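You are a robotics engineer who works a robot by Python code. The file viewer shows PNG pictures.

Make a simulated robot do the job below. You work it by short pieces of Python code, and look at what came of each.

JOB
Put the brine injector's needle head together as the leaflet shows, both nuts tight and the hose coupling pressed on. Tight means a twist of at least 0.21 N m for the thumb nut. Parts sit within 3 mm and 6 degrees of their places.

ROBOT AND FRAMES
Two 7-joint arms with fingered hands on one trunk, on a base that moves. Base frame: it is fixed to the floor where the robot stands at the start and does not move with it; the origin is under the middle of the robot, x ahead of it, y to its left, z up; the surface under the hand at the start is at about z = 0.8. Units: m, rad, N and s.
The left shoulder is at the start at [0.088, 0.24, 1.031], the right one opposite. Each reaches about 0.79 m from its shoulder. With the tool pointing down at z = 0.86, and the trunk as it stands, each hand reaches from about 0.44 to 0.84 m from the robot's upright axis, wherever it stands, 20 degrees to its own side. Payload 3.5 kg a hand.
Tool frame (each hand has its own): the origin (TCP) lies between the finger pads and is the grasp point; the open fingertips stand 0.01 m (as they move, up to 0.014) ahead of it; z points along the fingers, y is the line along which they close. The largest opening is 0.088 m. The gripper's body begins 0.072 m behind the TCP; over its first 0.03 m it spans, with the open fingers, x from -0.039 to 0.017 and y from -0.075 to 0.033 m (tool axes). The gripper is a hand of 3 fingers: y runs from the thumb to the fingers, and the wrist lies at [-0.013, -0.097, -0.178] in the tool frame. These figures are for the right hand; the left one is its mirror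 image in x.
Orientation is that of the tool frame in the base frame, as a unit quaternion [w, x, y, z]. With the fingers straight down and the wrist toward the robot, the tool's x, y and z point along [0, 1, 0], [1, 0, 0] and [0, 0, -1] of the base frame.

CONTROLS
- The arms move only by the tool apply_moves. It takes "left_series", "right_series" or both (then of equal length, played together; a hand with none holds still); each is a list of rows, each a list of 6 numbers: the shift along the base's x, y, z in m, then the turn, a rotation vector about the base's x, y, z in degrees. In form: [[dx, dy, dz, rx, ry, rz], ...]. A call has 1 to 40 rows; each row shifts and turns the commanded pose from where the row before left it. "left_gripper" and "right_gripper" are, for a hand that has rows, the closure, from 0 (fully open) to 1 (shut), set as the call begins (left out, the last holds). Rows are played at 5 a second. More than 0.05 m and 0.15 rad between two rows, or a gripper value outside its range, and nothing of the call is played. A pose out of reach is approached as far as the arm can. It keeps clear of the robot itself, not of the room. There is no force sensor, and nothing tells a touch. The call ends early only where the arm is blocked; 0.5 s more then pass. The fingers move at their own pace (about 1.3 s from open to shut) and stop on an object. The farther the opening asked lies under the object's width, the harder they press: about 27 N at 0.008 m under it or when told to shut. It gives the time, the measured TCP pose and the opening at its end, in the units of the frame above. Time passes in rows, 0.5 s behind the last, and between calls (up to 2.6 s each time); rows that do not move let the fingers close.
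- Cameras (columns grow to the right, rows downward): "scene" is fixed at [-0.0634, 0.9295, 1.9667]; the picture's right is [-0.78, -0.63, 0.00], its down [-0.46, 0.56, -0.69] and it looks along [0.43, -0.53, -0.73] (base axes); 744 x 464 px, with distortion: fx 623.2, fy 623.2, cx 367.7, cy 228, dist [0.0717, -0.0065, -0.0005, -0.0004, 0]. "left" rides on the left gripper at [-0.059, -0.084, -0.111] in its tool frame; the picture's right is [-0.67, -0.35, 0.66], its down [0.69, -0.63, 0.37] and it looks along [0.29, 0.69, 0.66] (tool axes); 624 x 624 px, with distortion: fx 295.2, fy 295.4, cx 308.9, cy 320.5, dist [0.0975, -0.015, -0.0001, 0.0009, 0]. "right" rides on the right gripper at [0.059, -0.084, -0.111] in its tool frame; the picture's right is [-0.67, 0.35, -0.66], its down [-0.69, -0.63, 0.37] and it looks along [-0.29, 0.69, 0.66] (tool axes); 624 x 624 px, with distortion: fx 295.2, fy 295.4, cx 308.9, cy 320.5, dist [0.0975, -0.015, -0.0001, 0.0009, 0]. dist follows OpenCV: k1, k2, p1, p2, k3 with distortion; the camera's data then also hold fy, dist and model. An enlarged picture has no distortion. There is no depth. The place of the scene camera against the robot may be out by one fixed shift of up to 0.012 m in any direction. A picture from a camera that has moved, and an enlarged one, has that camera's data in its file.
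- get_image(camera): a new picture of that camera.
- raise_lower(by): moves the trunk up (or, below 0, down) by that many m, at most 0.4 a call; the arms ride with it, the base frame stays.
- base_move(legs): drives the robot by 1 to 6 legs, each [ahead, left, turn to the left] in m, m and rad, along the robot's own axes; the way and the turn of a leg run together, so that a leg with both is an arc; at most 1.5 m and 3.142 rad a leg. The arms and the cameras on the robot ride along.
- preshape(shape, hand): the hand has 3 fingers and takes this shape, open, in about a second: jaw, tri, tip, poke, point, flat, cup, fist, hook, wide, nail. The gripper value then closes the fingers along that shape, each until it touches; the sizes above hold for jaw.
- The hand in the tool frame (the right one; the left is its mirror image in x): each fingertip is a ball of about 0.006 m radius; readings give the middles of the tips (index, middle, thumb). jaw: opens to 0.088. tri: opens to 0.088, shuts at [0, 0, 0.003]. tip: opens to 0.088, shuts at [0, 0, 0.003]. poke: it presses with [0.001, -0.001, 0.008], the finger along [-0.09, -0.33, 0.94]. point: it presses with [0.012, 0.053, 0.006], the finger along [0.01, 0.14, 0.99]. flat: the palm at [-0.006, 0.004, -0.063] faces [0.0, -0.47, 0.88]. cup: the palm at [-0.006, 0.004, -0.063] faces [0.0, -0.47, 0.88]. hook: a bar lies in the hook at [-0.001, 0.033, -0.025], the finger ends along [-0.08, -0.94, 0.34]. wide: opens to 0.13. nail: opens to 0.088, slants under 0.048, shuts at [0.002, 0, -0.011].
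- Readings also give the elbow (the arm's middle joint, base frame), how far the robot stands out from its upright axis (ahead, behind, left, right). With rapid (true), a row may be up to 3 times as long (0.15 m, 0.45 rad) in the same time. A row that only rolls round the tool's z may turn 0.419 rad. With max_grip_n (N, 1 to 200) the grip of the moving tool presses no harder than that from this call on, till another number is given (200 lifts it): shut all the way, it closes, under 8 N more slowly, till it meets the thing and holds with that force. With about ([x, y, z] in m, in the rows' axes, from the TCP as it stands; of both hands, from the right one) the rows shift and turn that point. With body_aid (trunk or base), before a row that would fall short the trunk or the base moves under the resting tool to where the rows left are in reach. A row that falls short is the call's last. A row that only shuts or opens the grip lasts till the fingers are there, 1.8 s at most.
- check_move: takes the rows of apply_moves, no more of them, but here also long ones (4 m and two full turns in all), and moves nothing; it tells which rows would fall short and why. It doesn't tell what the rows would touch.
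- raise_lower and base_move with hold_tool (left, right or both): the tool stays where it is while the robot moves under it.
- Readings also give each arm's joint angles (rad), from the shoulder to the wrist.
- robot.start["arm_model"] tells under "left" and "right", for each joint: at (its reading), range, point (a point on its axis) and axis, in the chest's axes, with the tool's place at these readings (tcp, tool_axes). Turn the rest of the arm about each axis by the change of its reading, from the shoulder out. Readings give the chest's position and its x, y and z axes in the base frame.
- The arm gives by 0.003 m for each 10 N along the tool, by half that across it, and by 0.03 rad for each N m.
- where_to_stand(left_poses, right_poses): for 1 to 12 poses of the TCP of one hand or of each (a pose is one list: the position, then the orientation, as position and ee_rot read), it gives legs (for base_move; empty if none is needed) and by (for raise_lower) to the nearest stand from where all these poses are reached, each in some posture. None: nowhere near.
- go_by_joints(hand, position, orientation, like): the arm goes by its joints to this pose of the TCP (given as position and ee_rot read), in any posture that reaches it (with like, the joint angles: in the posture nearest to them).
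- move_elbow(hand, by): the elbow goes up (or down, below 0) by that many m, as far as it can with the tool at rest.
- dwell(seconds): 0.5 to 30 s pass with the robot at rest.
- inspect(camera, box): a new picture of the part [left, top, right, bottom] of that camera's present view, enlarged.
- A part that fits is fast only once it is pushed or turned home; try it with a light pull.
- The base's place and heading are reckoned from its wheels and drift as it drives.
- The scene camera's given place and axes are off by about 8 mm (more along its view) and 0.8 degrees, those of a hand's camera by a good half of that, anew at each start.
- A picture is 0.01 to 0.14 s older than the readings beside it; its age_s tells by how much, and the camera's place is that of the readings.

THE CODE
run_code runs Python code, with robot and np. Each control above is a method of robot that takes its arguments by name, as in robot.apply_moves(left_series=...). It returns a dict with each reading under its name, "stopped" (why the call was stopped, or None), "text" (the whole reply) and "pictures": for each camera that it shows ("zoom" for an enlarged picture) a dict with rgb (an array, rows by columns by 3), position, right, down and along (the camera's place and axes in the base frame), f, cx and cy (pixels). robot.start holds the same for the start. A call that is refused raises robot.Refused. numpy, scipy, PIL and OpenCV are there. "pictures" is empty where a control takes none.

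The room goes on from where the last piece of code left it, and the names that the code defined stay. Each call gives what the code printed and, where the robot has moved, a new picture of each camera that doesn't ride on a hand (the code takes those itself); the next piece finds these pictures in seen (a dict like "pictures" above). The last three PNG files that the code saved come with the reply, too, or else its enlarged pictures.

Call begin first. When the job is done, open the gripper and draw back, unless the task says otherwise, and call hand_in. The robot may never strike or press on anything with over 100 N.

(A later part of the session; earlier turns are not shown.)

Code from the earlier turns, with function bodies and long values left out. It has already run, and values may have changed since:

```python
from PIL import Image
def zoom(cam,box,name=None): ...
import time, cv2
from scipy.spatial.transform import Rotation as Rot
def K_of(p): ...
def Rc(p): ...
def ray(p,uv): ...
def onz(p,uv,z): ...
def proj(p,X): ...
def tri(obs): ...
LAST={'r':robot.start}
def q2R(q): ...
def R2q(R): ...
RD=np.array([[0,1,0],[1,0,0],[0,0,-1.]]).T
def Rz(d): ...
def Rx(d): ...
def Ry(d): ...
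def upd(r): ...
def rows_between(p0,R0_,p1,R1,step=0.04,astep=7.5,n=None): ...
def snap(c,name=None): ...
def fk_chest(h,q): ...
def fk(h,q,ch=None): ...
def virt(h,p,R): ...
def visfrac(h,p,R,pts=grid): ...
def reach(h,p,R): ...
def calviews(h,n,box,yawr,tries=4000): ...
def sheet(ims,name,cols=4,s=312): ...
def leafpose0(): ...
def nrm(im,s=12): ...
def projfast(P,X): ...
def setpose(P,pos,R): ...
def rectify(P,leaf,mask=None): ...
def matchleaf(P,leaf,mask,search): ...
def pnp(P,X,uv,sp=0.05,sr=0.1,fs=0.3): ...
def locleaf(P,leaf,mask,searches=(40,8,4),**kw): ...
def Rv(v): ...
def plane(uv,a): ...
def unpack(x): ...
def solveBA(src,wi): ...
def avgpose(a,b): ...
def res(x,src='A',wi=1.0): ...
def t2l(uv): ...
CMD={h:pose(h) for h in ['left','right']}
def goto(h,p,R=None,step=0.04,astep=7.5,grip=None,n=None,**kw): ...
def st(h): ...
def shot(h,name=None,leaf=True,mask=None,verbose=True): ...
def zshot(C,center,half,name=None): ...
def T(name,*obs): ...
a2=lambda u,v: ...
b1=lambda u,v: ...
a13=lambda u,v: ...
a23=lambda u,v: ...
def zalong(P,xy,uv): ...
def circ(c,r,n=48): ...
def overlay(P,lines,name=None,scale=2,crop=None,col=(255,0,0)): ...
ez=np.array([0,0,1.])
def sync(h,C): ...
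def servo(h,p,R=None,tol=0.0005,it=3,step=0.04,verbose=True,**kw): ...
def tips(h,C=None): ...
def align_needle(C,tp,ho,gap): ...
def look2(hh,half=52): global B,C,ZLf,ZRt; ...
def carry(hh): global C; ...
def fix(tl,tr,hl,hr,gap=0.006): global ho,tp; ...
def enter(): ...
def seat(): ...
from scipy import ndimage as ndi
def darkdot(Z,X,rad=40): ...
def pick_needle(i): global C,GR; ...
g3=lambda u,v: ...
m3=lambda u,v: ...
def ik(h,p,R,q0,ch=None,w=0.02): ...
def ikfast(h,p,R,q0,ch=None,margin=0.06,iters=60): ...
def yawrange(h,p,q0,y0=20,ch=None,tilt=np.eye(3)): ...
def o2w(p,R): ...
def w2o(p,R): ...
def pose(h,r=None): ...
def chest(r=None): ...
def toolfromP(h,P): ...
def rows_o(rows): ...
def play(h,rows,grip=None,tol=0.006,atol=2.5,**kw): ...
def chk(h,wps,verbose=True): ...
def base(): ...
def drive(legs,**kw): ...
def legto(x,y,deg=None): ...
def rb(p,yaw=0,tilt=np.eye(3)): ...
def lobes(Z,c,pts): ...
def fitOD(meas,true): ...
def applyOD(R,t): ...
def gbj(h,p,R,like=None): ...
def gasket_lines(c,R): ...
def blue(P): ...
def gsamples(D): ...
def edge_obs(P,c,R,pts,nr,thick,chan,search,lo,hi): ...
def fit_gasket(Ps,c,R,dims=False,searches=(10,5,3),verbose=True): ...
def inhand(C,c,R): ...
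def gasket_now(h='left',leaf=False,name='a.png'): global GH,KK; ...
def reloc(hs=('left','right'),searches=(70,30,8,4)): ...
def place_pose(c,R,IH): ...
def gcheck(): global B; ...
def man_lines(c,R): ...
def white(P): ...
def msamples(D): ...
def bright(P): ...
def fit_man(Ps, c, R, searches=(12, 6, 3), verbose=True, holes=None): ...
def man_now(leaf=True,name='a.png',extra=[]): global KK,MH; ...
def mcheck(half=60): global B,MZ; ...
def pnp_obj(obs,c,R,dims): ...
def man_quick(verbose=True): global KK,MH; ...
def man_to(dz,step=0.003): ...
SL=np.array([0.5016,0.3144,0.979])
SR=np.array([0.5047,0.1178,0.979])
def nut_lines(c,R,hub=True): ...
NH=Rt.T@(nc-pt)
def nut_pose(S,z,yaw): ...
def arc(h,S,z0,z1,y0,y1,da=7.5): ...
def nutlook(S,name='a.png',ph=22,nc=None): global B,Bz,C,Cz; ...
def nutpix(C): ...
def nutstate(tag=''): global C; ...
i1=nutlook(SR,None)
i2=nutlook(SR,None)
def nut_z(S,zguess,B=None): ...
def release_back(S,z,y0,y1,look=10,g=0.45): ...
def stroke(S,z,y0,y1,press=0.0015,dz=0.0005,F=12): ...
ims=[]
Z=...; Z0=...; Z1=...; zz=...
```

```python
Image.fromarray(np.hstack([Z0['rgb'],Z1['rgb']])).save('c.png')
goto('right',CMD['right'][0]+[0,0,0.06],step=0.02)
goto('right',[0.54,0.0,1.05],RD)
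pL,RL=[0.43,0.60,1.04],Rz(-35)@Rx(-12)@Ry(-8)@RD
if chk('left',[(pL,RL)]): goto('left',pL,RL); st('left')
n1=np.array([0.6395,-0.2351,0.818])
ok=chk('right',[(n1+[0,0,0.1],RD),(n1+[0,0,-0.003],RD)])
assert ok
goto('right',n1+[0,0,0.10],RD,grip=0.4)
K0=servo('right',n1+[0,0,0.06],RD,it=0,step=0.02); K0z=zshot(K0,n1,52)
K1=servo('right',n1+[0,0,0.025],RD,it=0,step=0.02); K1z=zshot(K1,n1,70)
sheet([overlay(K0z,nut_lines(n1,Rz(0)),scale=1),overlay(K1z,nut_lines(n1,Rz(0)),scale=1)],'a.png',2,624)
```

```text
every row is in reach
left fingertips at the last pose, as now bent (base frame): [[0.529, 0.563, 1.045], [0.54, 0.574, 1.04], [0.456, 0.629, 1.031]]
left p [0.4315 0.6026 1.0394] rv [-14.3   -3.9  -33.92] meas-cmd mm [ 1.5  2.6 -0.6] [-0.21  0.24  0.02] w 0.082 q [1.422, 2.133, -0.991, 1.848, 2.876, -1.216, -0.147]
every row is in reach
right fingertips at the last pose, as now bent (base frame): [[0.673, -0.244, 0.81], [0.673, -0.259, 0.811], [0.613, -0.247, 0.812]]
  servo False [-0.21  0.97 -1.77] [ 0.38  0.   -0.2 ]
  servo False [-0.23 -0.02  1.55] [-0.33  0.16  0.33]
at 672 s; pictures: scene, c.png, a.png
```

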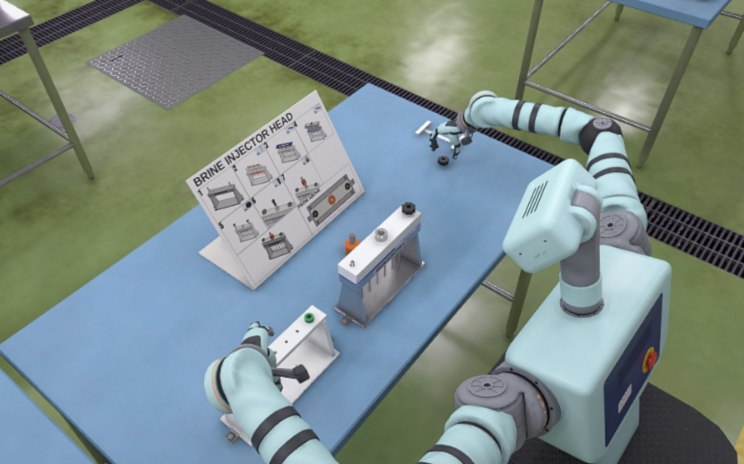

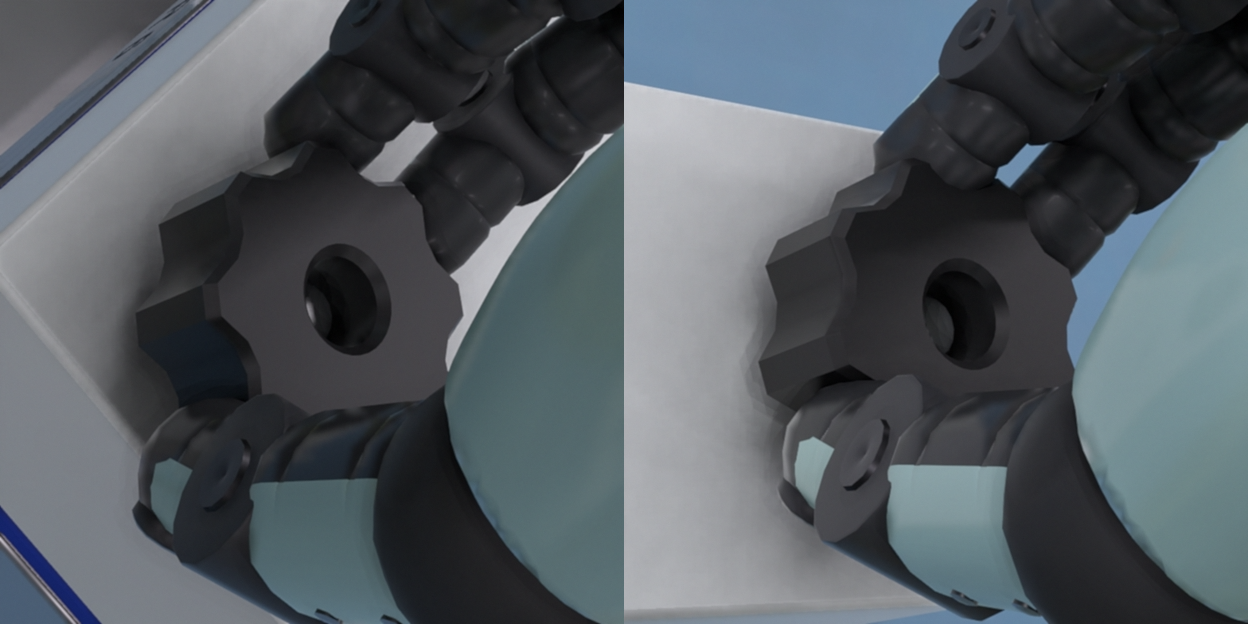

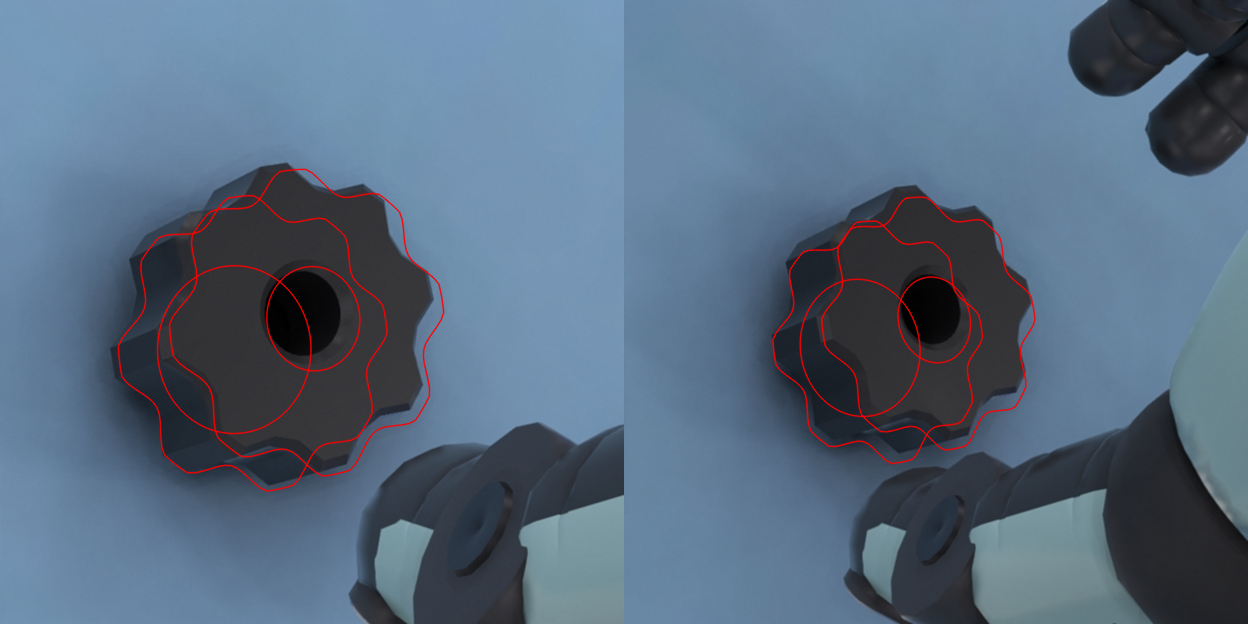

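```python
nb=onz(K1z,(934-624,308),0.818); print(nb,onz(K0z,(307,311),0.818))
goto('right',[nb[0]+0.0005,nb[1],0.8155],RD,step=0.007)
r=play('right',[[0]*6]*2,1.0,max_grip_n=12); st('right'); print(r['right_fingertips'])
K2=shot('right'); K2z=zshot(K2,nb,70)
sync('right',K2)
goto('right',CMD['right'][0]+[0,0,0.04],step=0.008)
goto('right',[0.56,-0.08,1.04],step=0.03)
goto('right',[SL[0],0.2,1.04],step=0.03)
chk('right',[([SL[0],SL[1],1.04],RD),([SL[0],SL[1],1.0],RD)])
goto('right',[SL[0],SL[1],1.04],step=0.03)
C=servo('right',[SL[0],SL[1],1.005],RD,it=0,step=0.01); st('right'); print(LAST['r']['right_fingertips'])
Cz=zshot(C,C['tool'][0],60)
B=shot('left','b.png'); Bz=zshot(B,SL+0.012*ez,52)
pt,Rt=C['tool']; L=nut_lines(pt+Rt@NH,Rz(3))+[circ(SL,0.003)]
sheet([Cz['rgb'],Bz['rgb'],overlay(Cz,L,scale=1),overlay(Bz,L,scale=1)],'a.png',2,624)
```

```text
[ 0.6406 -0.2343  0.818 ] [ 0.6396 -0.2341  0.818 ]
right p [ 0.6415 -0.233   0.8169] rv [-0.08 -0.08 -0.35] meas-cmd mm [0.4 1.3 1.4] [-0.08 -0.08 -0.35] w 0.0233 q [1.421, 1.431, -1.295, 1.292, 1.768, -0.838, 0.494]
[[0.0083, 0.0167, 0.0039], [-0.0074, 0.0167, 0.0027], [0.0003, -0.0203, 0.0026]]
every row is in reach
right fingertips at the last pose, as now bent (base frame): [[0.564, 0.313, 0.996], [0.562, 0.297, 0.998], [0.526, 0.308, 0.998]]
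  servo True [ 0.3  -0.37 -1.18] [-0.01 -0.05  0.05]
right p [0.5024 0.3139 1.005 ] rv [ 0.08 -0.08  0.3 ] meas-cmd mm [ 0.5 -0.1  1.2] [ 0.09 -0.03  0.25] w 0.0231 q [2.313, 0.522, -1.438, 1.574, 1.958, -1.787, 2.131]
[[0.0084, 0.0172, 0.0028], [-0.008, 0.0151, 0.0034], [-0.0013, -0.0203, 0.0015]]
 leaf 160 0.04 vis-meas [-0.51 -0.13  1.04] vis-cmd [ 2.15  3.81 -1.81] [-0.06  0.35 -0.18]
at 685 s; pictures: scene, b.png, a.png
```

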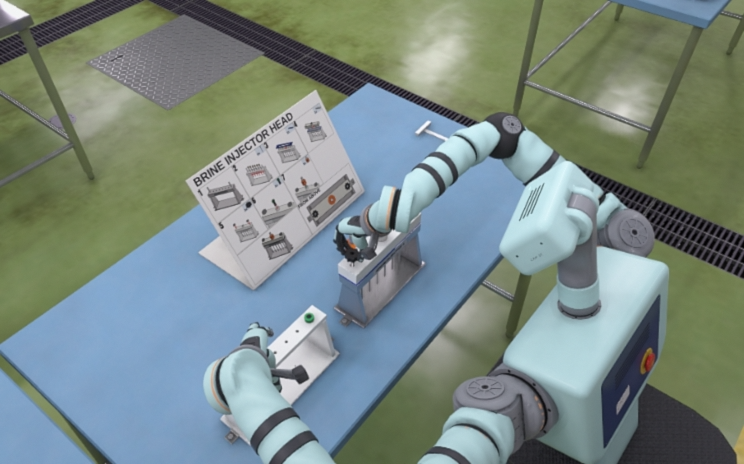

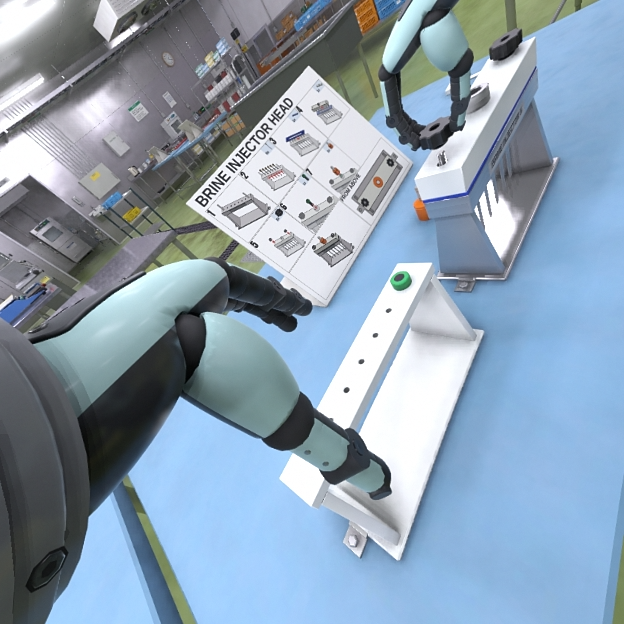

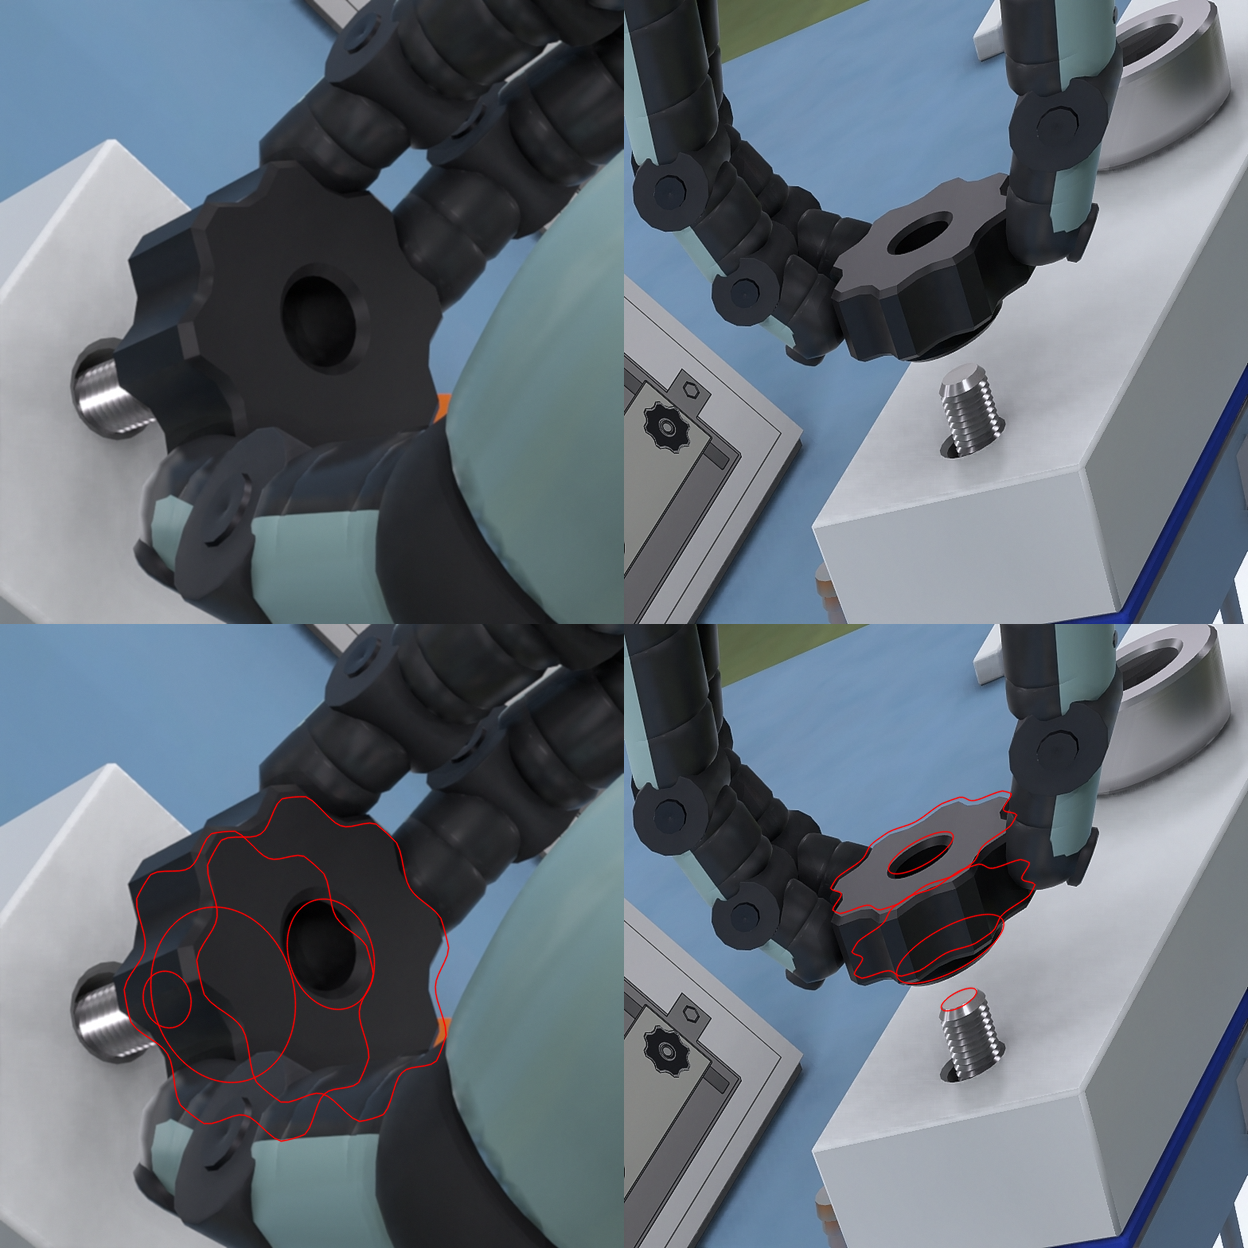

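```python
nc=T('nut top',(Cz,(325,319)),(Bz,(920-624,234)))
NH1=NH.copy(); NH=Rt.T@(nc-pt); print(NH*1000, onz(Bz,(959-624,374),0.979))
sync('right',C)
goto('right',*nut_pose(SL,1.005,0))
rows=arc('right',SL,1.005,1.005,0,100,10)+[[0,0,-0.02,0,0,0]]+[[0,0,0,0,0,-9]]*15
t=robot.check_move(right_series=rows_o(rows))['text']; print(t); assert t.startswith('every')
play('right',arc('right',SL,1.005,1.005,0,100)); st('right')
C=servo('right',*nut_pose(SL,1.000,100),it=2,tol=0.0005)
sync('right',C); nutstate('1.000'); _,u0,_=nutpix(C)
for z in [0.998,0.996,0.994,0.992,0.9905,0.989,0.9875]:
    goto('right',*nut_pose(SL,z,100),step=0.001); Z=nutstate(str(z))
    _,u,_=nutpix(C)
    if C['tool'][0][2]-CMD['right'][0][2]>0.0014 or np.linalg.norm(u-u0)>9: break
_=nutlook(SL)
```

```text
nut top [0.5018 0.3135 1.0046] [0.37 0.37]
[-0.5368 -0.1281 -0.7916] [0.5016 0.3141 0.979 ]
every row is in reach
right fingertips at the last pose, as now bent (base frame): [[0.563, 0.302, 0.982], [0.552, 0.29, 0.982], [0.529, 0.318, 0.983]]
right p [0.5013 0.3149 1.0052] rv [ 0.19 -0.18 99.95] meas-cmd mm [0.3 0.5 1. ] [ 0.23  0.03 -0.05] w 0.0237 q [1.861, 0.48, -0.855, 1.267, 2.339, -1.717, 0.002]
  servo False [-0.11 -0.1   1.03] [ 0.13  0.04 -0.24]
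1.000 z 1.0002 vis-cmd [0. 0. 0.] [0. 0. 0.] loc False hole px [315.6 289.6] 6494 w 0.0237
0.998 z 0.997 vis-cmd [-0.49 -2.02 -0.18] [0.07 0.06 0.18] loc False hole px [316.3 290.2] 6771 w 0.0237
0.996 z 0.9951 vis-cmd [-0.19 -0.15 -0.11] [0.09 0.09 0.23] loc False hole px [316.8 289.9] 6705 w 0.0237
0.994 z 0.9951 vis-cmd [-0.86 -1.55  1.85] [0.14 0.1  0.2 ] loc False hole px [317.  285.8] 6318 w 0.0241
nut-stud [-0.86 -1.55 16.85]
at 691 s; pictures: scene, a.png
```

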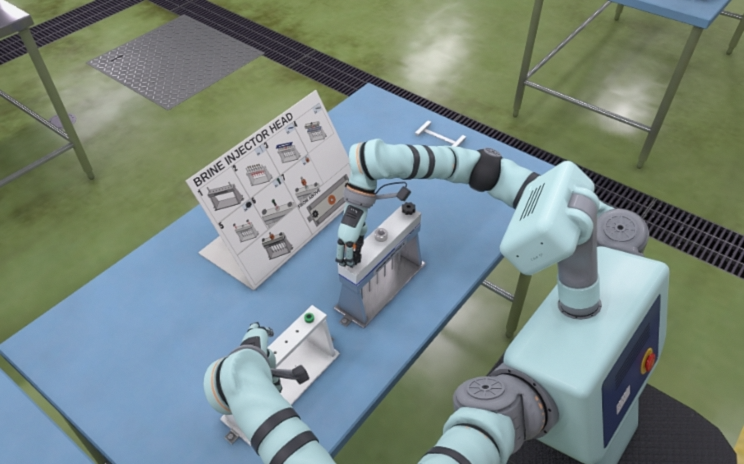

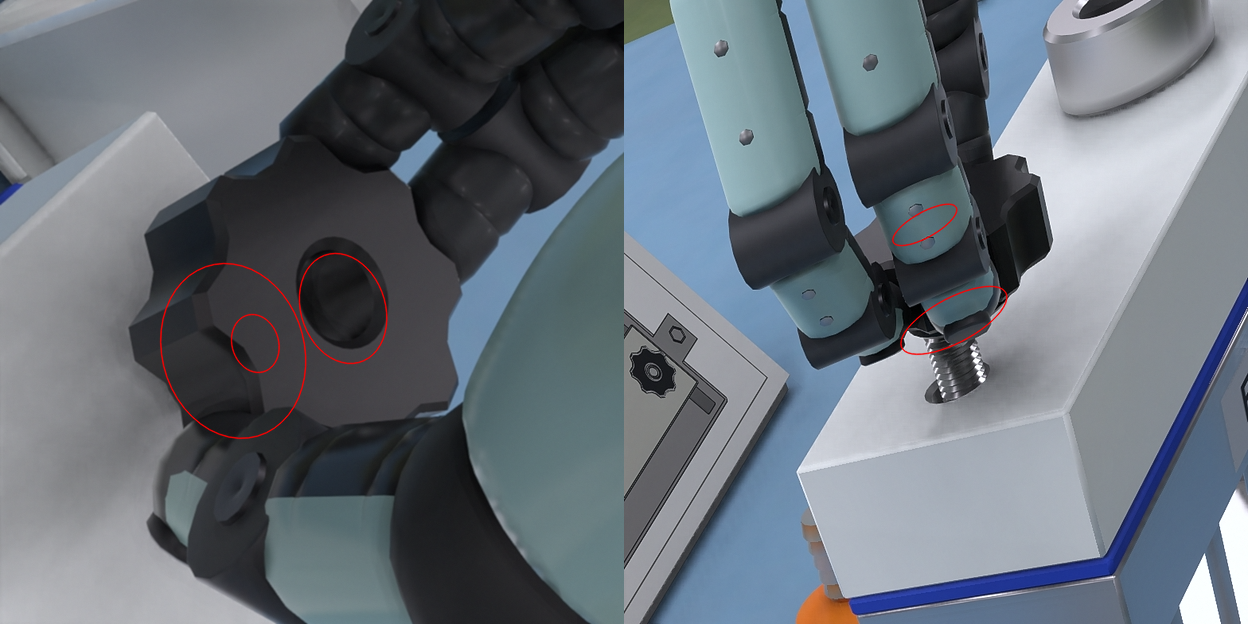

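```python
goto('right',CMD['right'][0]+[0,0,0.008],step=0.003)
play('right',arc('right',SL,1.002,1.002,100,20))
C=servo('right',*nut_pose(SL,1.000,20),it=2,tol=0.0005)
ims=nutlook(SL)
```

```text
servo True [-0.58 -1.15 -0.66] [0.13 0.14 0.3 ]
  servo True [0.26 0.5  0.68] [ 0.05  0.25 -0.21]
  servo True [ 0.22 -0.44 -0.48] [-0.27 -0.02  0.2 ]
 leaf 42 0.05 vis-meas [ 0.59  0.33 -0.46] vis-cmd [ 0.    0.03 -0.01] [-0. -0. -0.]
nut-stud [ 0.22 -0.4  20.52]
at 696 s; pictures: scene, a.png
```

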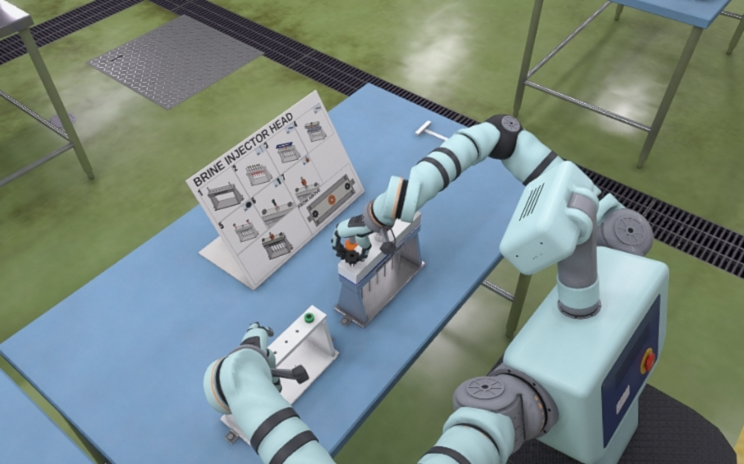

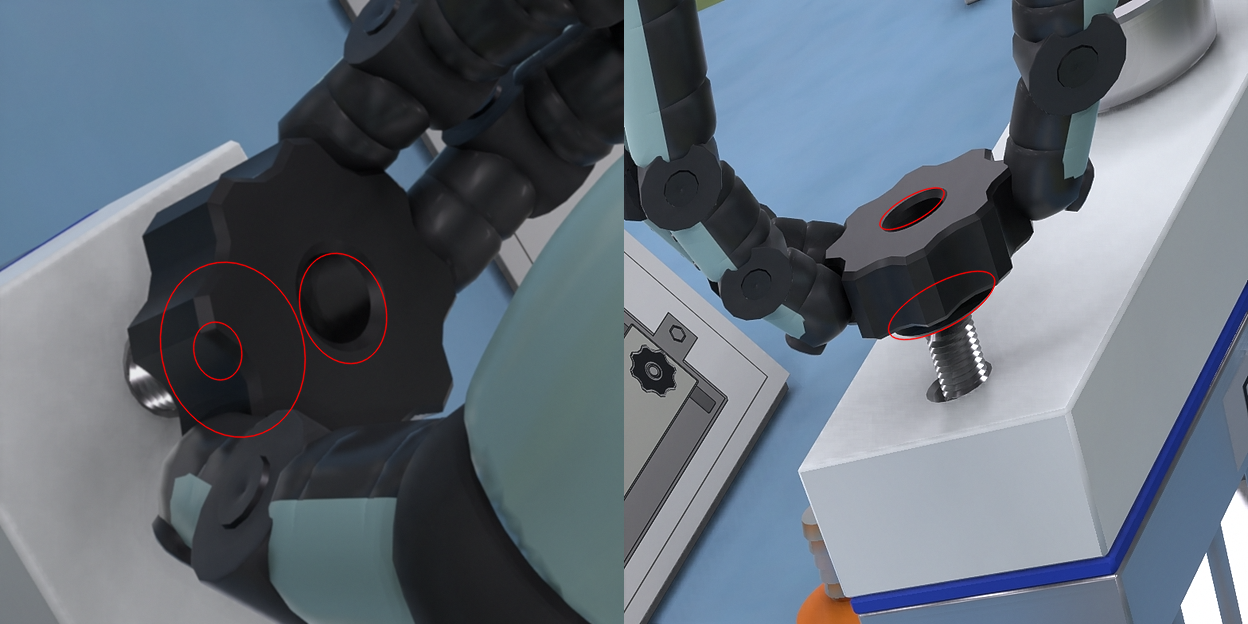

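```python
pt,Rt=C['tool']; nc=T('nut top',(Cz,(342,297)),(Bz,(913-624,208)))
NH=Rt.T@(nc-pt); print(NH*1000)
C=servo('right',*nut_pose(SL,0.9995,20),it=2,tol=0.0005)
sync('right',C); nutstate('0.9995'); _,u0,_=nutpix(C)
for z in [0.998,0.996,0.994,0.992,0.9905,0.989,0.9875]:
    goto('right',*nut_pose(SL,z,20),step=0.001); Z=nutstate(str(z))
    _,u,_=nutpix(C)
    if C['tool'][0][2]-CMD['right'][0][2]>0.0014 or np.linalg.norm(u-u0)>12: break
_=nutlook(SL)
```

```text
nut top [0.5013 0.315  1.0001] [0.36 0.36]
[ 0.5895 -0.2889 -1.4273]
  servo True [-0.35  0.15  0.05] [ 0.24 -0.1  -0.17]
0.9995 z 0.9981 vis-cmd [-0.01 -0.   -0.01] [ 0. -0. -0.] loc True hole px [320.9 319.7] 1271 w 0.0238
0.998 z 0.9969 vis-cmd [-0.18  0.38  0.29] [ 0.24 -0.1  -0.2 ] loc True hole px [320.5 319.4] 1269 w 0.0238
0.996 z 0.9942 vis-cmd [ 0.12 -0.07 -0.38] [ 0.25 -0.1  -0.19] loc True hole px [319.1 318.1] 1466 w 0.0238
0.994 z 0.9924 vis-cmd [ 0.3   0.21 -0.14] [ 0.23 -0.13 -0.23] loc True hole px [314.1 316.3] 1653 w 0.0237
0.992 z 0.9904 vis-cmd [ 0.49 -0.37 -0.16] [ 0.22 -0.14 -0.23] loc True hole px [303.4 299.2] 2320 w 0.0227
 leaf 45 0.05 vis-meas [-0.02 -0.39 -0.14] vis-cmd [ 0.49 -0.38 -0.16] [ 0.22 -0.14 -0.22]
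nut-stud [ 0.49 -0.38 12.84]
at 700 s; pictures: scene, a.png
```

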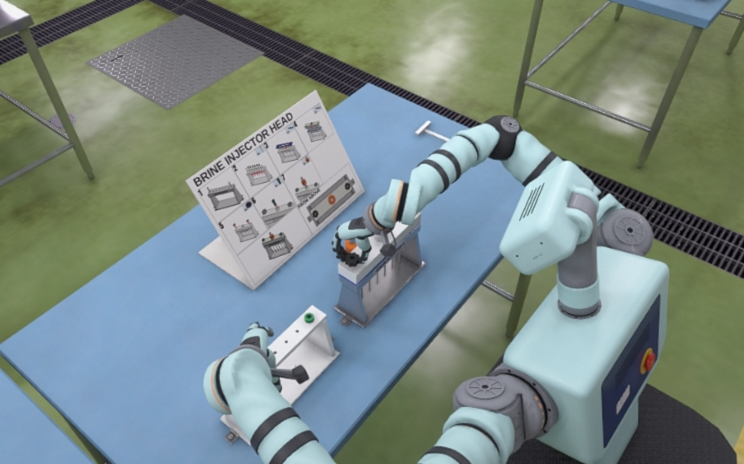

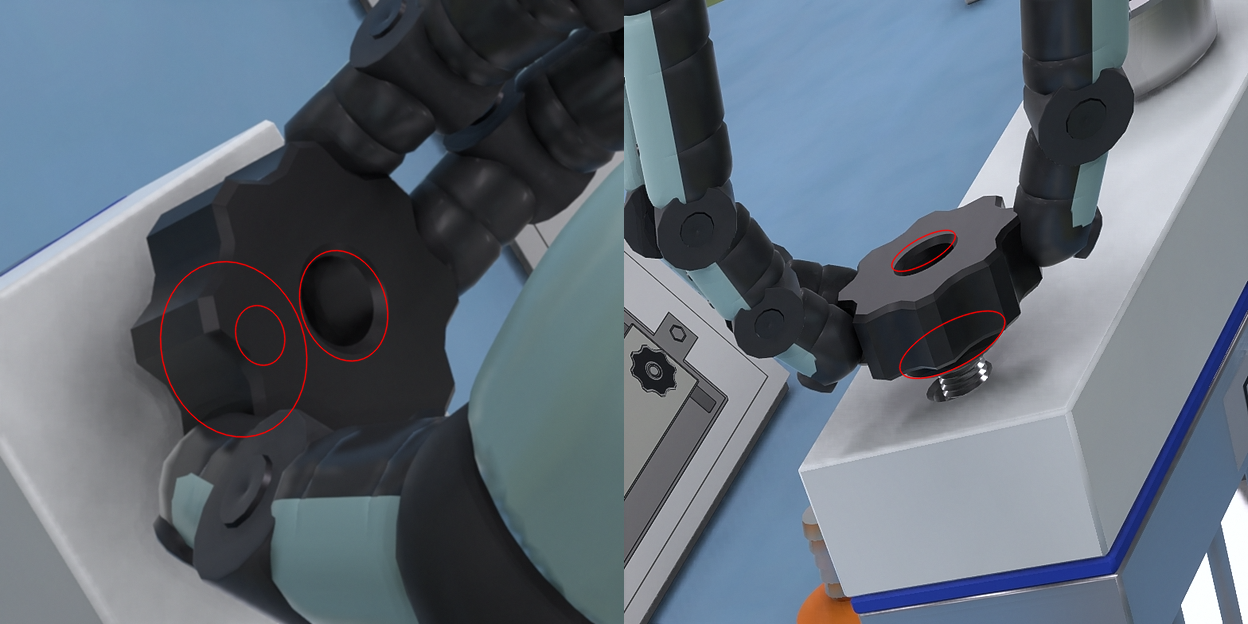

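```python
for z in [0.9905,0.989,0.9877]:
    goto('right',*nut_pose(SL,z,20),step=0.001); Z=nutstate(str(z))
play('right',arc('right',SL,0.9877,0.9875,20,-35,7.5)); nutstate('-35')
NH=np.array([-0.0003,-0.0003,-0.0012])
def stroke(S,z,y0,y1,press=0.0015,dz=0.0005,F=12):
    goto('right',*nut_pose(S,z,y0),n=1) if np.linalg.norm(nut_pose(S,z,y0)[0]-CMD['right'][0])>0.0003 else None
    r=play('right',[[0]*6]*2,1.0,max_grip_n=F)
    if press>0: goto('right',*nut_pose(S,z-press,y0),n=2)
    play('right',arc('right',S,z-press,z-press-dz,y0,y1,7.5),atol=4); Z1=nutstate('  end')
    return Z1
ims=[]
zz,Z=release_back(SL,0.9895,-35,100); ims.append(Z['rgb'][150:470,150:470])
for k in range(3):
    zp=zz
    Z1=stroke(SL,zz,100,-35,press=0.001)
    zz,Z=release_back(SL,zp-0.0004,-35,100); ims.append(Z['rgb'][150:470,150:470])
sheet(ims,'a.png',4,400)
```

```text
0.9905 z 0.9893 vis-cmd [ 0.61 -0.62  0.2 ] [ 0.24 -0.16 -0.23] loc True hole px [299.7 299.9] 2304 w 0.0228
0.989 z 0.9887 vis-cmd [ 0.56 -0.48  1.15] [ 0.27 -0.25 -0.25] loc True hole px [303.6 298.7] 2332 w 0.0228
0.9877 z 0.9882 vis-cmd [ 0.36 -0.56  1.94] [ 0.07 -0.19  0.04] loc True hole px [307.7 296. ] 2202 w 0.0229
-35 z 0.9882 vis-cmd [-0.05  0.62  2.14] [-0.04  0.08  0.12] loc True hole px [320.2 293. ] 4736 w 0.0231
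   nut z 0.98982 [303.3 264. ] 1265
  end z 0.988 vis-cmd [0.26 1.41 0.88] [0.4  0.25 0.1 ] loc True hole px [331.5 305.4] 4578 w 0.0244
   nut z 0.98936 [304.  265.2] 1303
  end z 0.9867 vis-cmd [0.54 0.91 0.08] [ 0.23  0.09 -0.05] loc True hole px [333.2 307.3] 4516 w 0.0238
   nut z 0.98891 [304.6 268.6] 1258
  end z 0.9871 vis-cmd [0.02 1.61 0.9 ] [-0.34  0.2  -0.15] loc True hole px [333.  303.6] 4639 w 0.0232
   nut z 0.98843 [306.  270.2] 1299
at 748 s; pictures: scene, a.png
```

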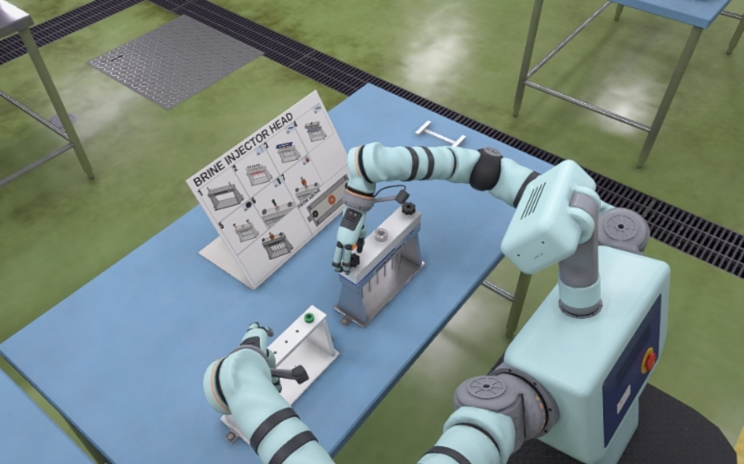

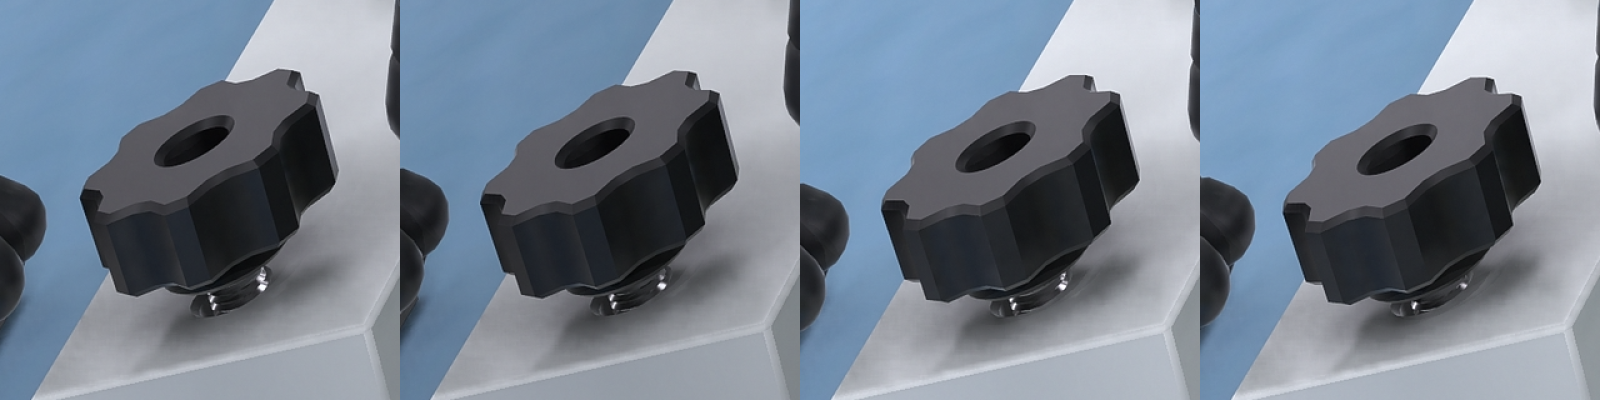

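```python
ims=[]
for k in range(8):
    zp=zz
    Z1=stroke(SL,zz,100,-35,press=0.0)
    zz,Z=release_back(SL,zp-0.0004,-35,100); ims.append(Z['rgb'][150:470,150:470])
    if zp-zz<0.00036: print('slow'); break
sheet(ims,'a.png',4,400)
```

```text
end z 0.9874 vis-cmd [0.16 1.5  0.65] [ 0.2   0.1  -0.28] loc True hole px [327.5 306.1] 4775 w 0.0226
   nut z 0.98798 [306.5 272.4] 1255
  end z 0.986 vis-cmd [ 0.52  1.61 -0.31] [ 0.04  0.17 -0.55] loc True hole px [336.4 306.7] 5125 w 0.0234
   nut z 0.98756 [307.6 274.3] 1287
  end z 0.9868 vis-cmd [-0.1   1.03  0.91] [ 0.03 -0.37 -0.21] loc True hole px [322.7 301.9] 5183 w 0.0211
   nut z 0.98704 [308.1 277.5] 1241
  end z 0.9862 vis-cmd [0.04 1.34 0.83] [-0.03  0.08  0.07] loc True hole px [328.9 301. ] 5761 w 0.0237
   nut z 0.98663 [308.7 279.7] 1276
  end z 0.9856 vis-cmd [0.06 1.02 0.65] [-0.13  0.01 -0.02] loc True hole px [325.4 300.5] 4966 w 0.0249
   nut z 0.98609 [309.7 282.4] 1214
  end z 0.9844 vis-cmd [0.45 1.53 0.03] [-0.02 -0.03  0.05] loc True hole px [338.1 299. ] 5191 w 0.0261
   nut z 0.98566 [310.9 284.2] 1285
  end z 0.9838 vis-cmd [ 0.01  1.31 -0.12] [ 0.17 -0.14 -0.19] loc True hole px [337.3 294.3] 5010 w 0.0243
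   nut z 0.98522 [311.4 287.3] 1300
  end z 0.984 vis-cmd [0.43 1.88 0.46] [-0.11 -0.34 -0.11] loc True hole px [339.5 299. ] 4518 w 0.0213
   nut z 0.98494 [311.7 288.5] 1289
slow
at 843 s; pictures: scene, a.png
```

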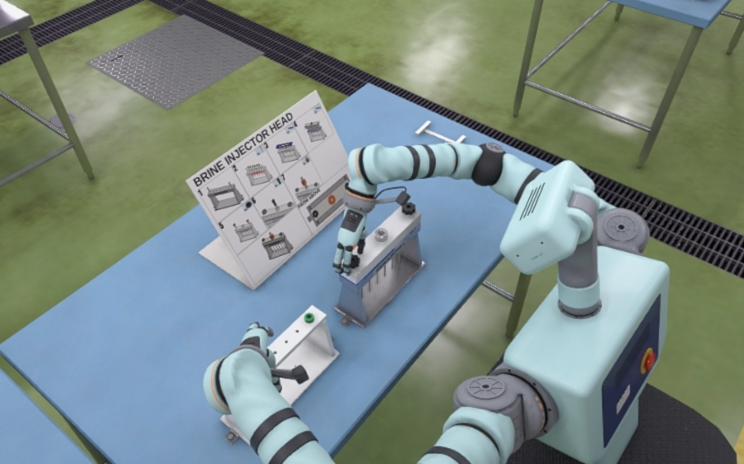

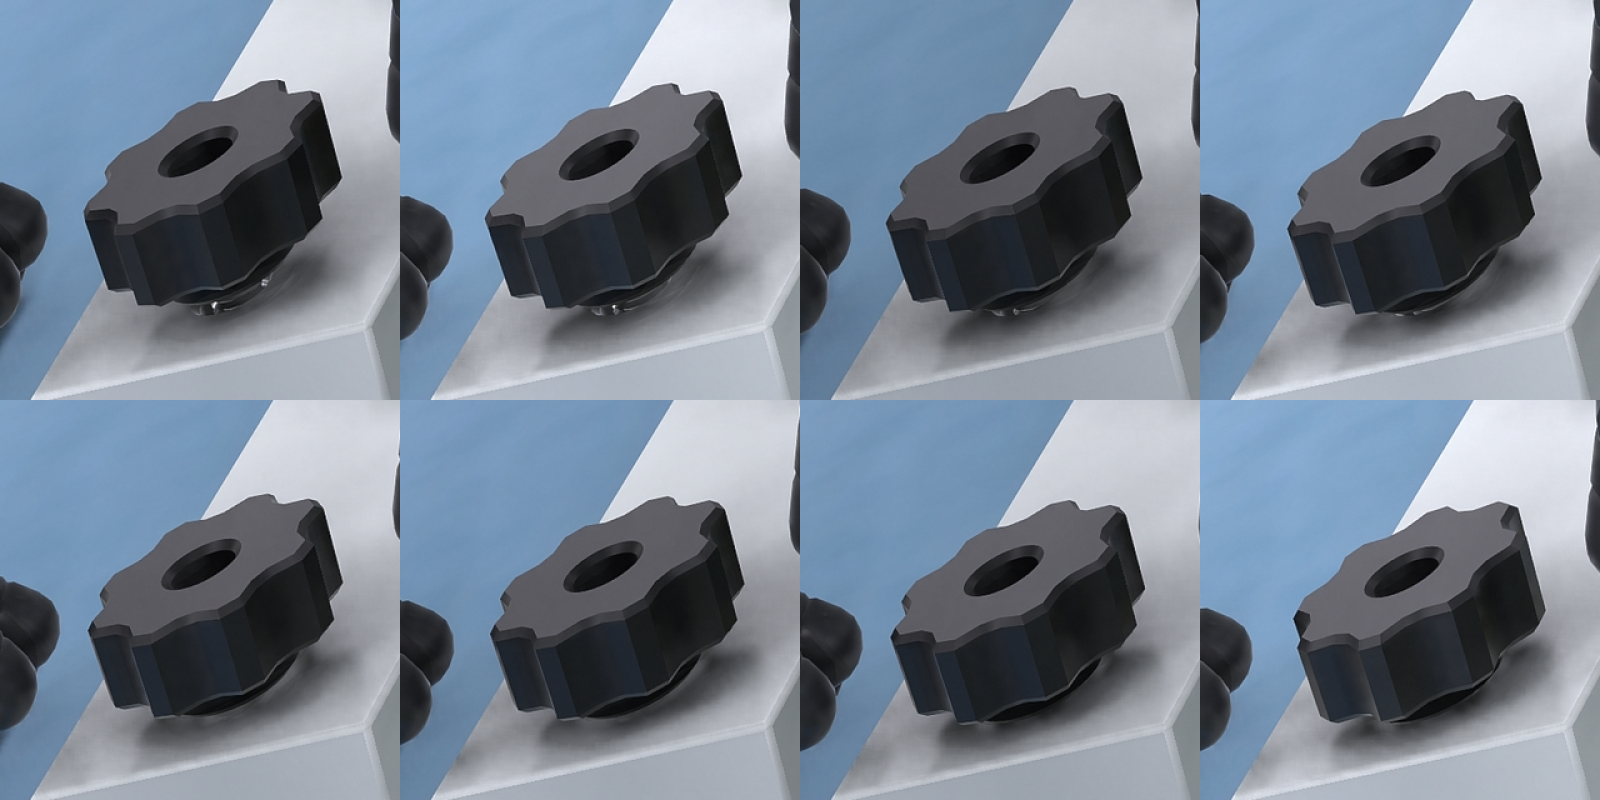

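```python
def nut_phase(S,z,B=None):
    B=B or shot('left',verbose=False); Z=zshot(B,S+0.002*ez,52); c=np.array([S[0],S[1],z])
    d=np.array(Z['position'])-c; a0=np.arctan2(d[1],d[0]); th=a0+np.radians(np.arange(-45,45,0.5))
    g=Z['rgb'].astype(np.float32).mean(2); v=0
    for r in (0.0136,0.0140,0.0144):
        u=projfast(Z,c+np.c_[r*np.cos(th),r*np.sin(th),0*th]); v=v+ndi.map_coordinates(g,[u[:,1],u[:,0]],order=1)
    v=v-np.polyval(np.polyfit(th,v,1),th); k=(v*np.exp(8j*th)).mean()
    return np.degrees(np.angle(k))/8%45,abs(k),Z
def hand_yaw():
    C=shot('right',verbose=False); pt,Rt=C['tool']
    return Rot.from_matrix(Rt@CMD['right'][1].T).as_rotvec(degrees=True),(pt-CMD['right'][0])*1000,C
def report(S,z,tag):
    ph,amp,Z=nut_phase(S,z); rv,dp,C=hand_yaw()
    print(tag,'phase',round(ph,1),'amp',round(amp,1),'hand rv',rv.round(2),'dp',dp.round(1),C['loc'],'w',LAST['r']['right_width'],np.array(LAST['r']['right_fingertips']).round(4).tolist())
    return ph,rv,Z,C
play('right',arc('right',SL,0.9855,0.9855,100,25))
C=servo('right',*nut_pose(SL,0.985,25),it=2,tol=0.0005)
ims=[]
ph,rv,Z,C=report(SL,0.985,'open'); ims.append(Z['rgb'])
play('right',[[0]*6]*2,1.0,max_grip_n=40)
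ph,rv,Z,C=report(SL,0.985,'grip'); ims.append(Z['rgb'])
for y in [15,5,-5,-15]:
    play('right',arc('right',SL,0.985,0.985,y+10,y,3.4),atol=4)
    ph,rv,Z,C=report(SL,0.985,str(y)); ims.append(Z['rgb'])
    if rv[2]>1.2: break
sheet(ims,'a.png',3,500); ycur=y
```

```text
servo True [ 0.02 -0.22  0.33] [-0.09  0.   -0.35]
open phase 4.4 amp 47.2 hand rv [0. 0. 0.] dp [-0. -0.  0.] True w 0.0468 [[0.007, 0.0294, 0.0031], [-0.0079, 0.0297, 0.0032], [0.0003, -0.0309, 0.0017]]
grip phase 4.2 amp 44.5 hand rv [ 0.01 -0.01  0.06] dp [-0.1 -0.3 -0.2] True w 0.0229 [[0.0085, 0.0167, 0.0026], [-0.008, 0.017, 0.0038], [-0.0001, -0.0189, 0.0018]]
15 phase 2.2 amp 50.1 hand rv [-0.11  0.14  0.55] dp [-0.8  0.2  0.2] True w 0.0218 [[0.0072, 0.0166, 0.0031], [-0.008, 0.017, 0.0038], [-0.0022, -0.0189, 0.0023]]
5 phase 33.5 amp 37.9 hand rv [ 0.12 -0.16  0.82] dp [-1.   0.1 -0.1] True w 0.0216 [[0.0093, 0.0174, 0.0021], [-0.008, 0.017, 0.0038], [-0.0016, -0.0178, 0.0019]]
-5 phase 24.9 amp 34.5 hand rv [-0.01  0.07  0.34] dp [-1.   0.7  0.2] True w 0.0215 [[0.0076, 0.0178, 0.0029], [-0.008, 0.017, 0.0038], [-0.0016, -0.0178, 0.0019]]
-15 phase 15.8 amp 32.2 hand rv [-0.08  0.27  0.66] dp [-0.9  0.5  0.4] True w 0.0217 [[0.0066, 0.0179, 0.0027], [-0.008, 0.017, 0.0038], [-0.0001, -0.0189, 0.0024]]
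at 852 s; pictures: scene, a.png
```

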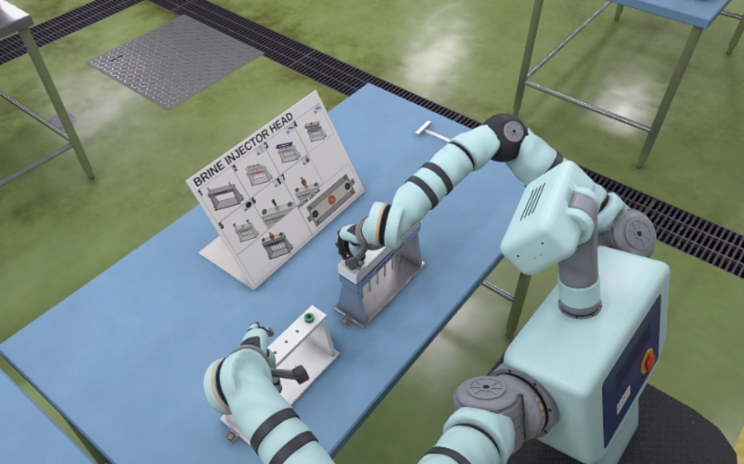

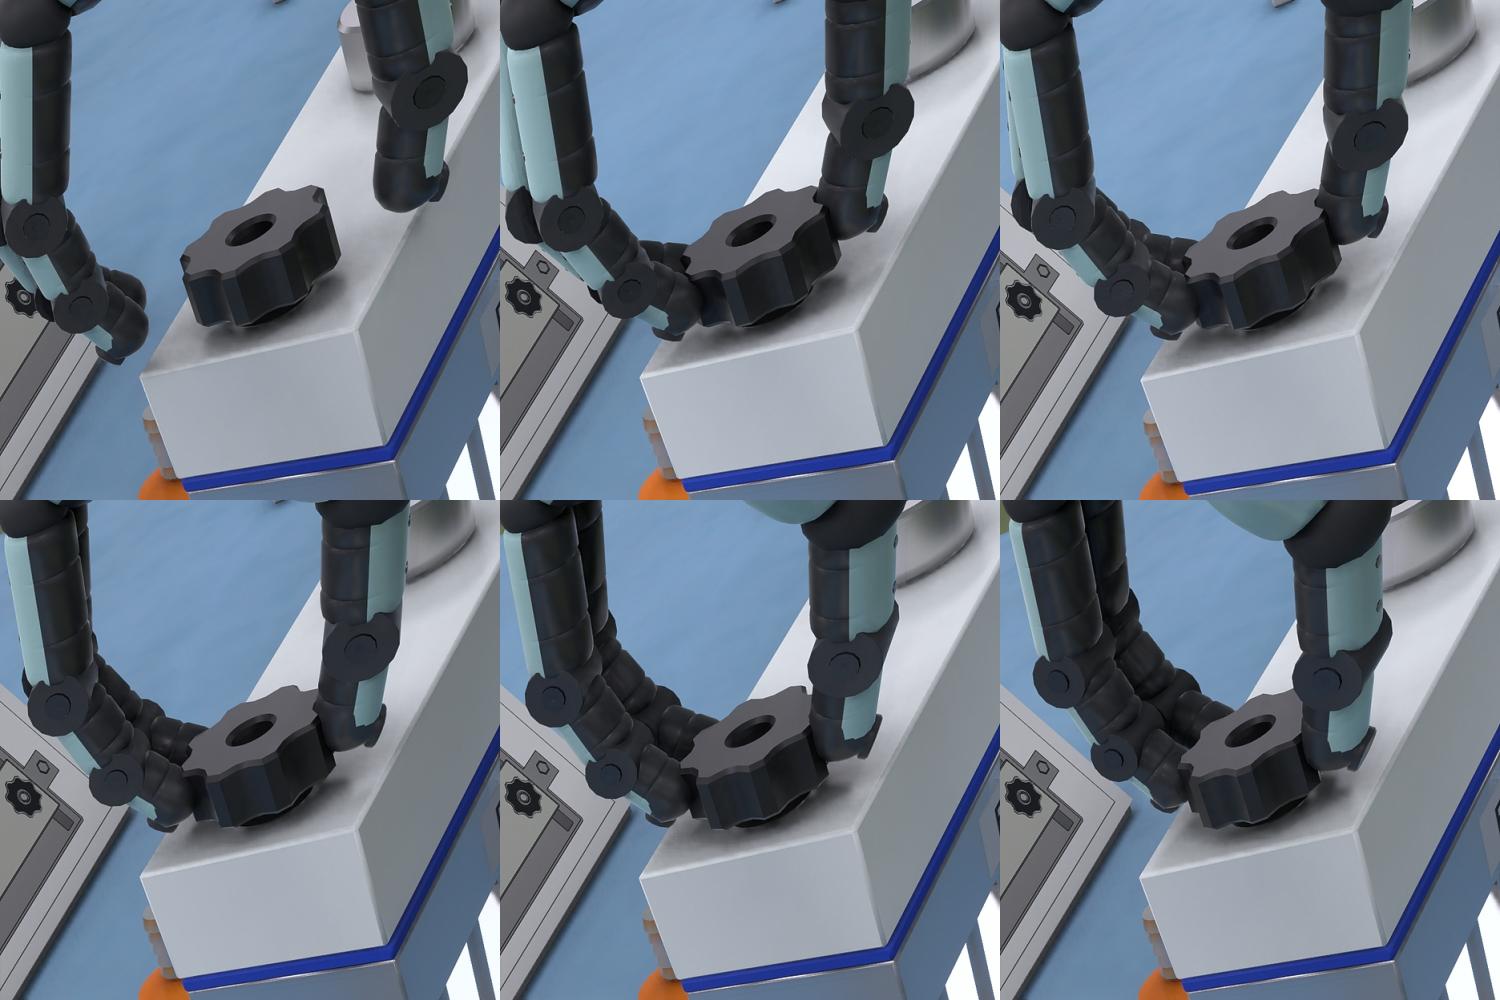

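```python
def release_measure(S,z):
    rv0,dp0,C0=hand_yaw()
    play('right',[[0]*6]*2,0.45)
    ph,rv1,Z,C1=report(S,z,'released')
    d=Rot.from_matrix(Rc(C0)@Rc(C1).T).as_rotvec(degrees=True)
    print('spring-back deg',d.round(3),'mm',((C0['tool'][0]-C1['tool'][0])*1000).round(2),'=> torque',round(np.radians(d[2])/0.03,3))
    return ph
_=release_measure(SL,0.985)
```

```text
released phase 16.8 amp 30.0 hand rv [-0.08  0.26  0.32] dp [-0.9  0.6  0.1] True w 0.0479 [[0.0072, 0.0305, 0.0033], [-0.0065, 0.0298, 0.0039], [-0.0002, -0.0306, 0.0015]]
spring-back deg [-0.001  0.009  0.348] mm [ 0.04 -0.06  0.36] => torque 0.202
at 853 s; pictures: scene, 1300_zoom.png
```

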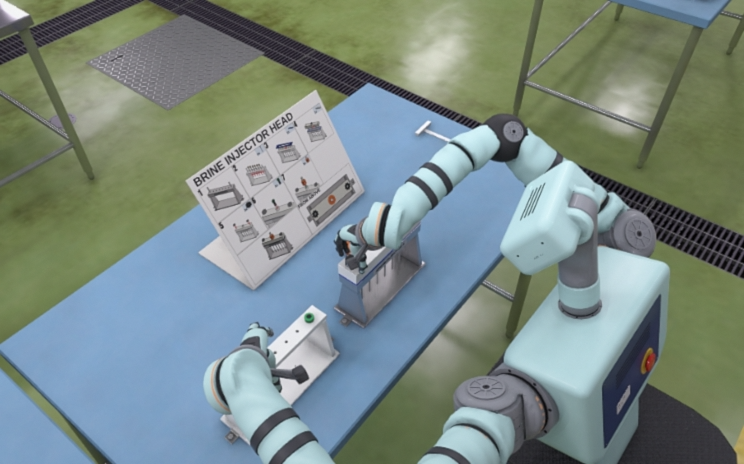

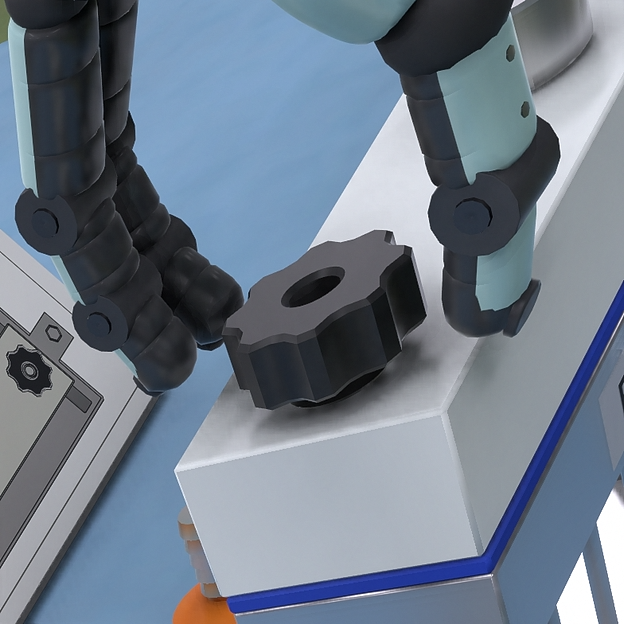

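```python
def tighten(S,z,ycur,y0=25,y1=-15):
    play('right',arc('right',S,z,z,ycur,y0))
    servo('right',*nut_pose(S,z,y0),it=1,tol=0.0005,verbose=False)
    p0,_,_,_=report(S,z,'open')
    play('right',[[0]*6]*2,1.0,max_grip_n=40)
    play('right',arc('right',S,z,z,y0,y1,3.4),atol=4)
    report(S,z,'end')
    p1=release_measure(S,z); print('nut turned (mod 45)',round((p0-p1)%45,1))
    return y1
ycur=tighten(SL,0.985,ycur)
```

```text
open phase 18.0 amp 30.7 hand rv [ 0.  0. -0.] dp [-0.  0.  0.] True w 0.0479 [[0.0072, 0.0305, 0.0033], [-0.0065, 0.0298, 0.0039], [-0.0002, -0.0306, 0.0015]]
end phase 33.8 amp 38.8 hand rv [-0.19  0.1   1.18] dp [0.3 1.7 0.4] True w 0.0195 [[0.0078, 0.0153, 0.0027], [-0.0078, 0.0157, 0.0038], [-0.0021, -0.0186, 0.0018]]
released phase 32.9 amp 36.7 hand rv [-0.06 -0.07  0.16] dp [-0.3  1.3  0.2] True w 0.048 [[0.0078, 0.0297, 0.0029], [-0.0071, 0.0308, 0.0028], [0.0002, -0.0313, 0.0025]]
spring-back deg [-0.126  0.18   1.019] mm [0.61 0.38 0.2 ] => torque 0.593
nut turned (mod 45) 30.1
at 862 s; pictures: scene, 1309_zoom.png, 1314_zoom.png, 1319_zoom.png
```

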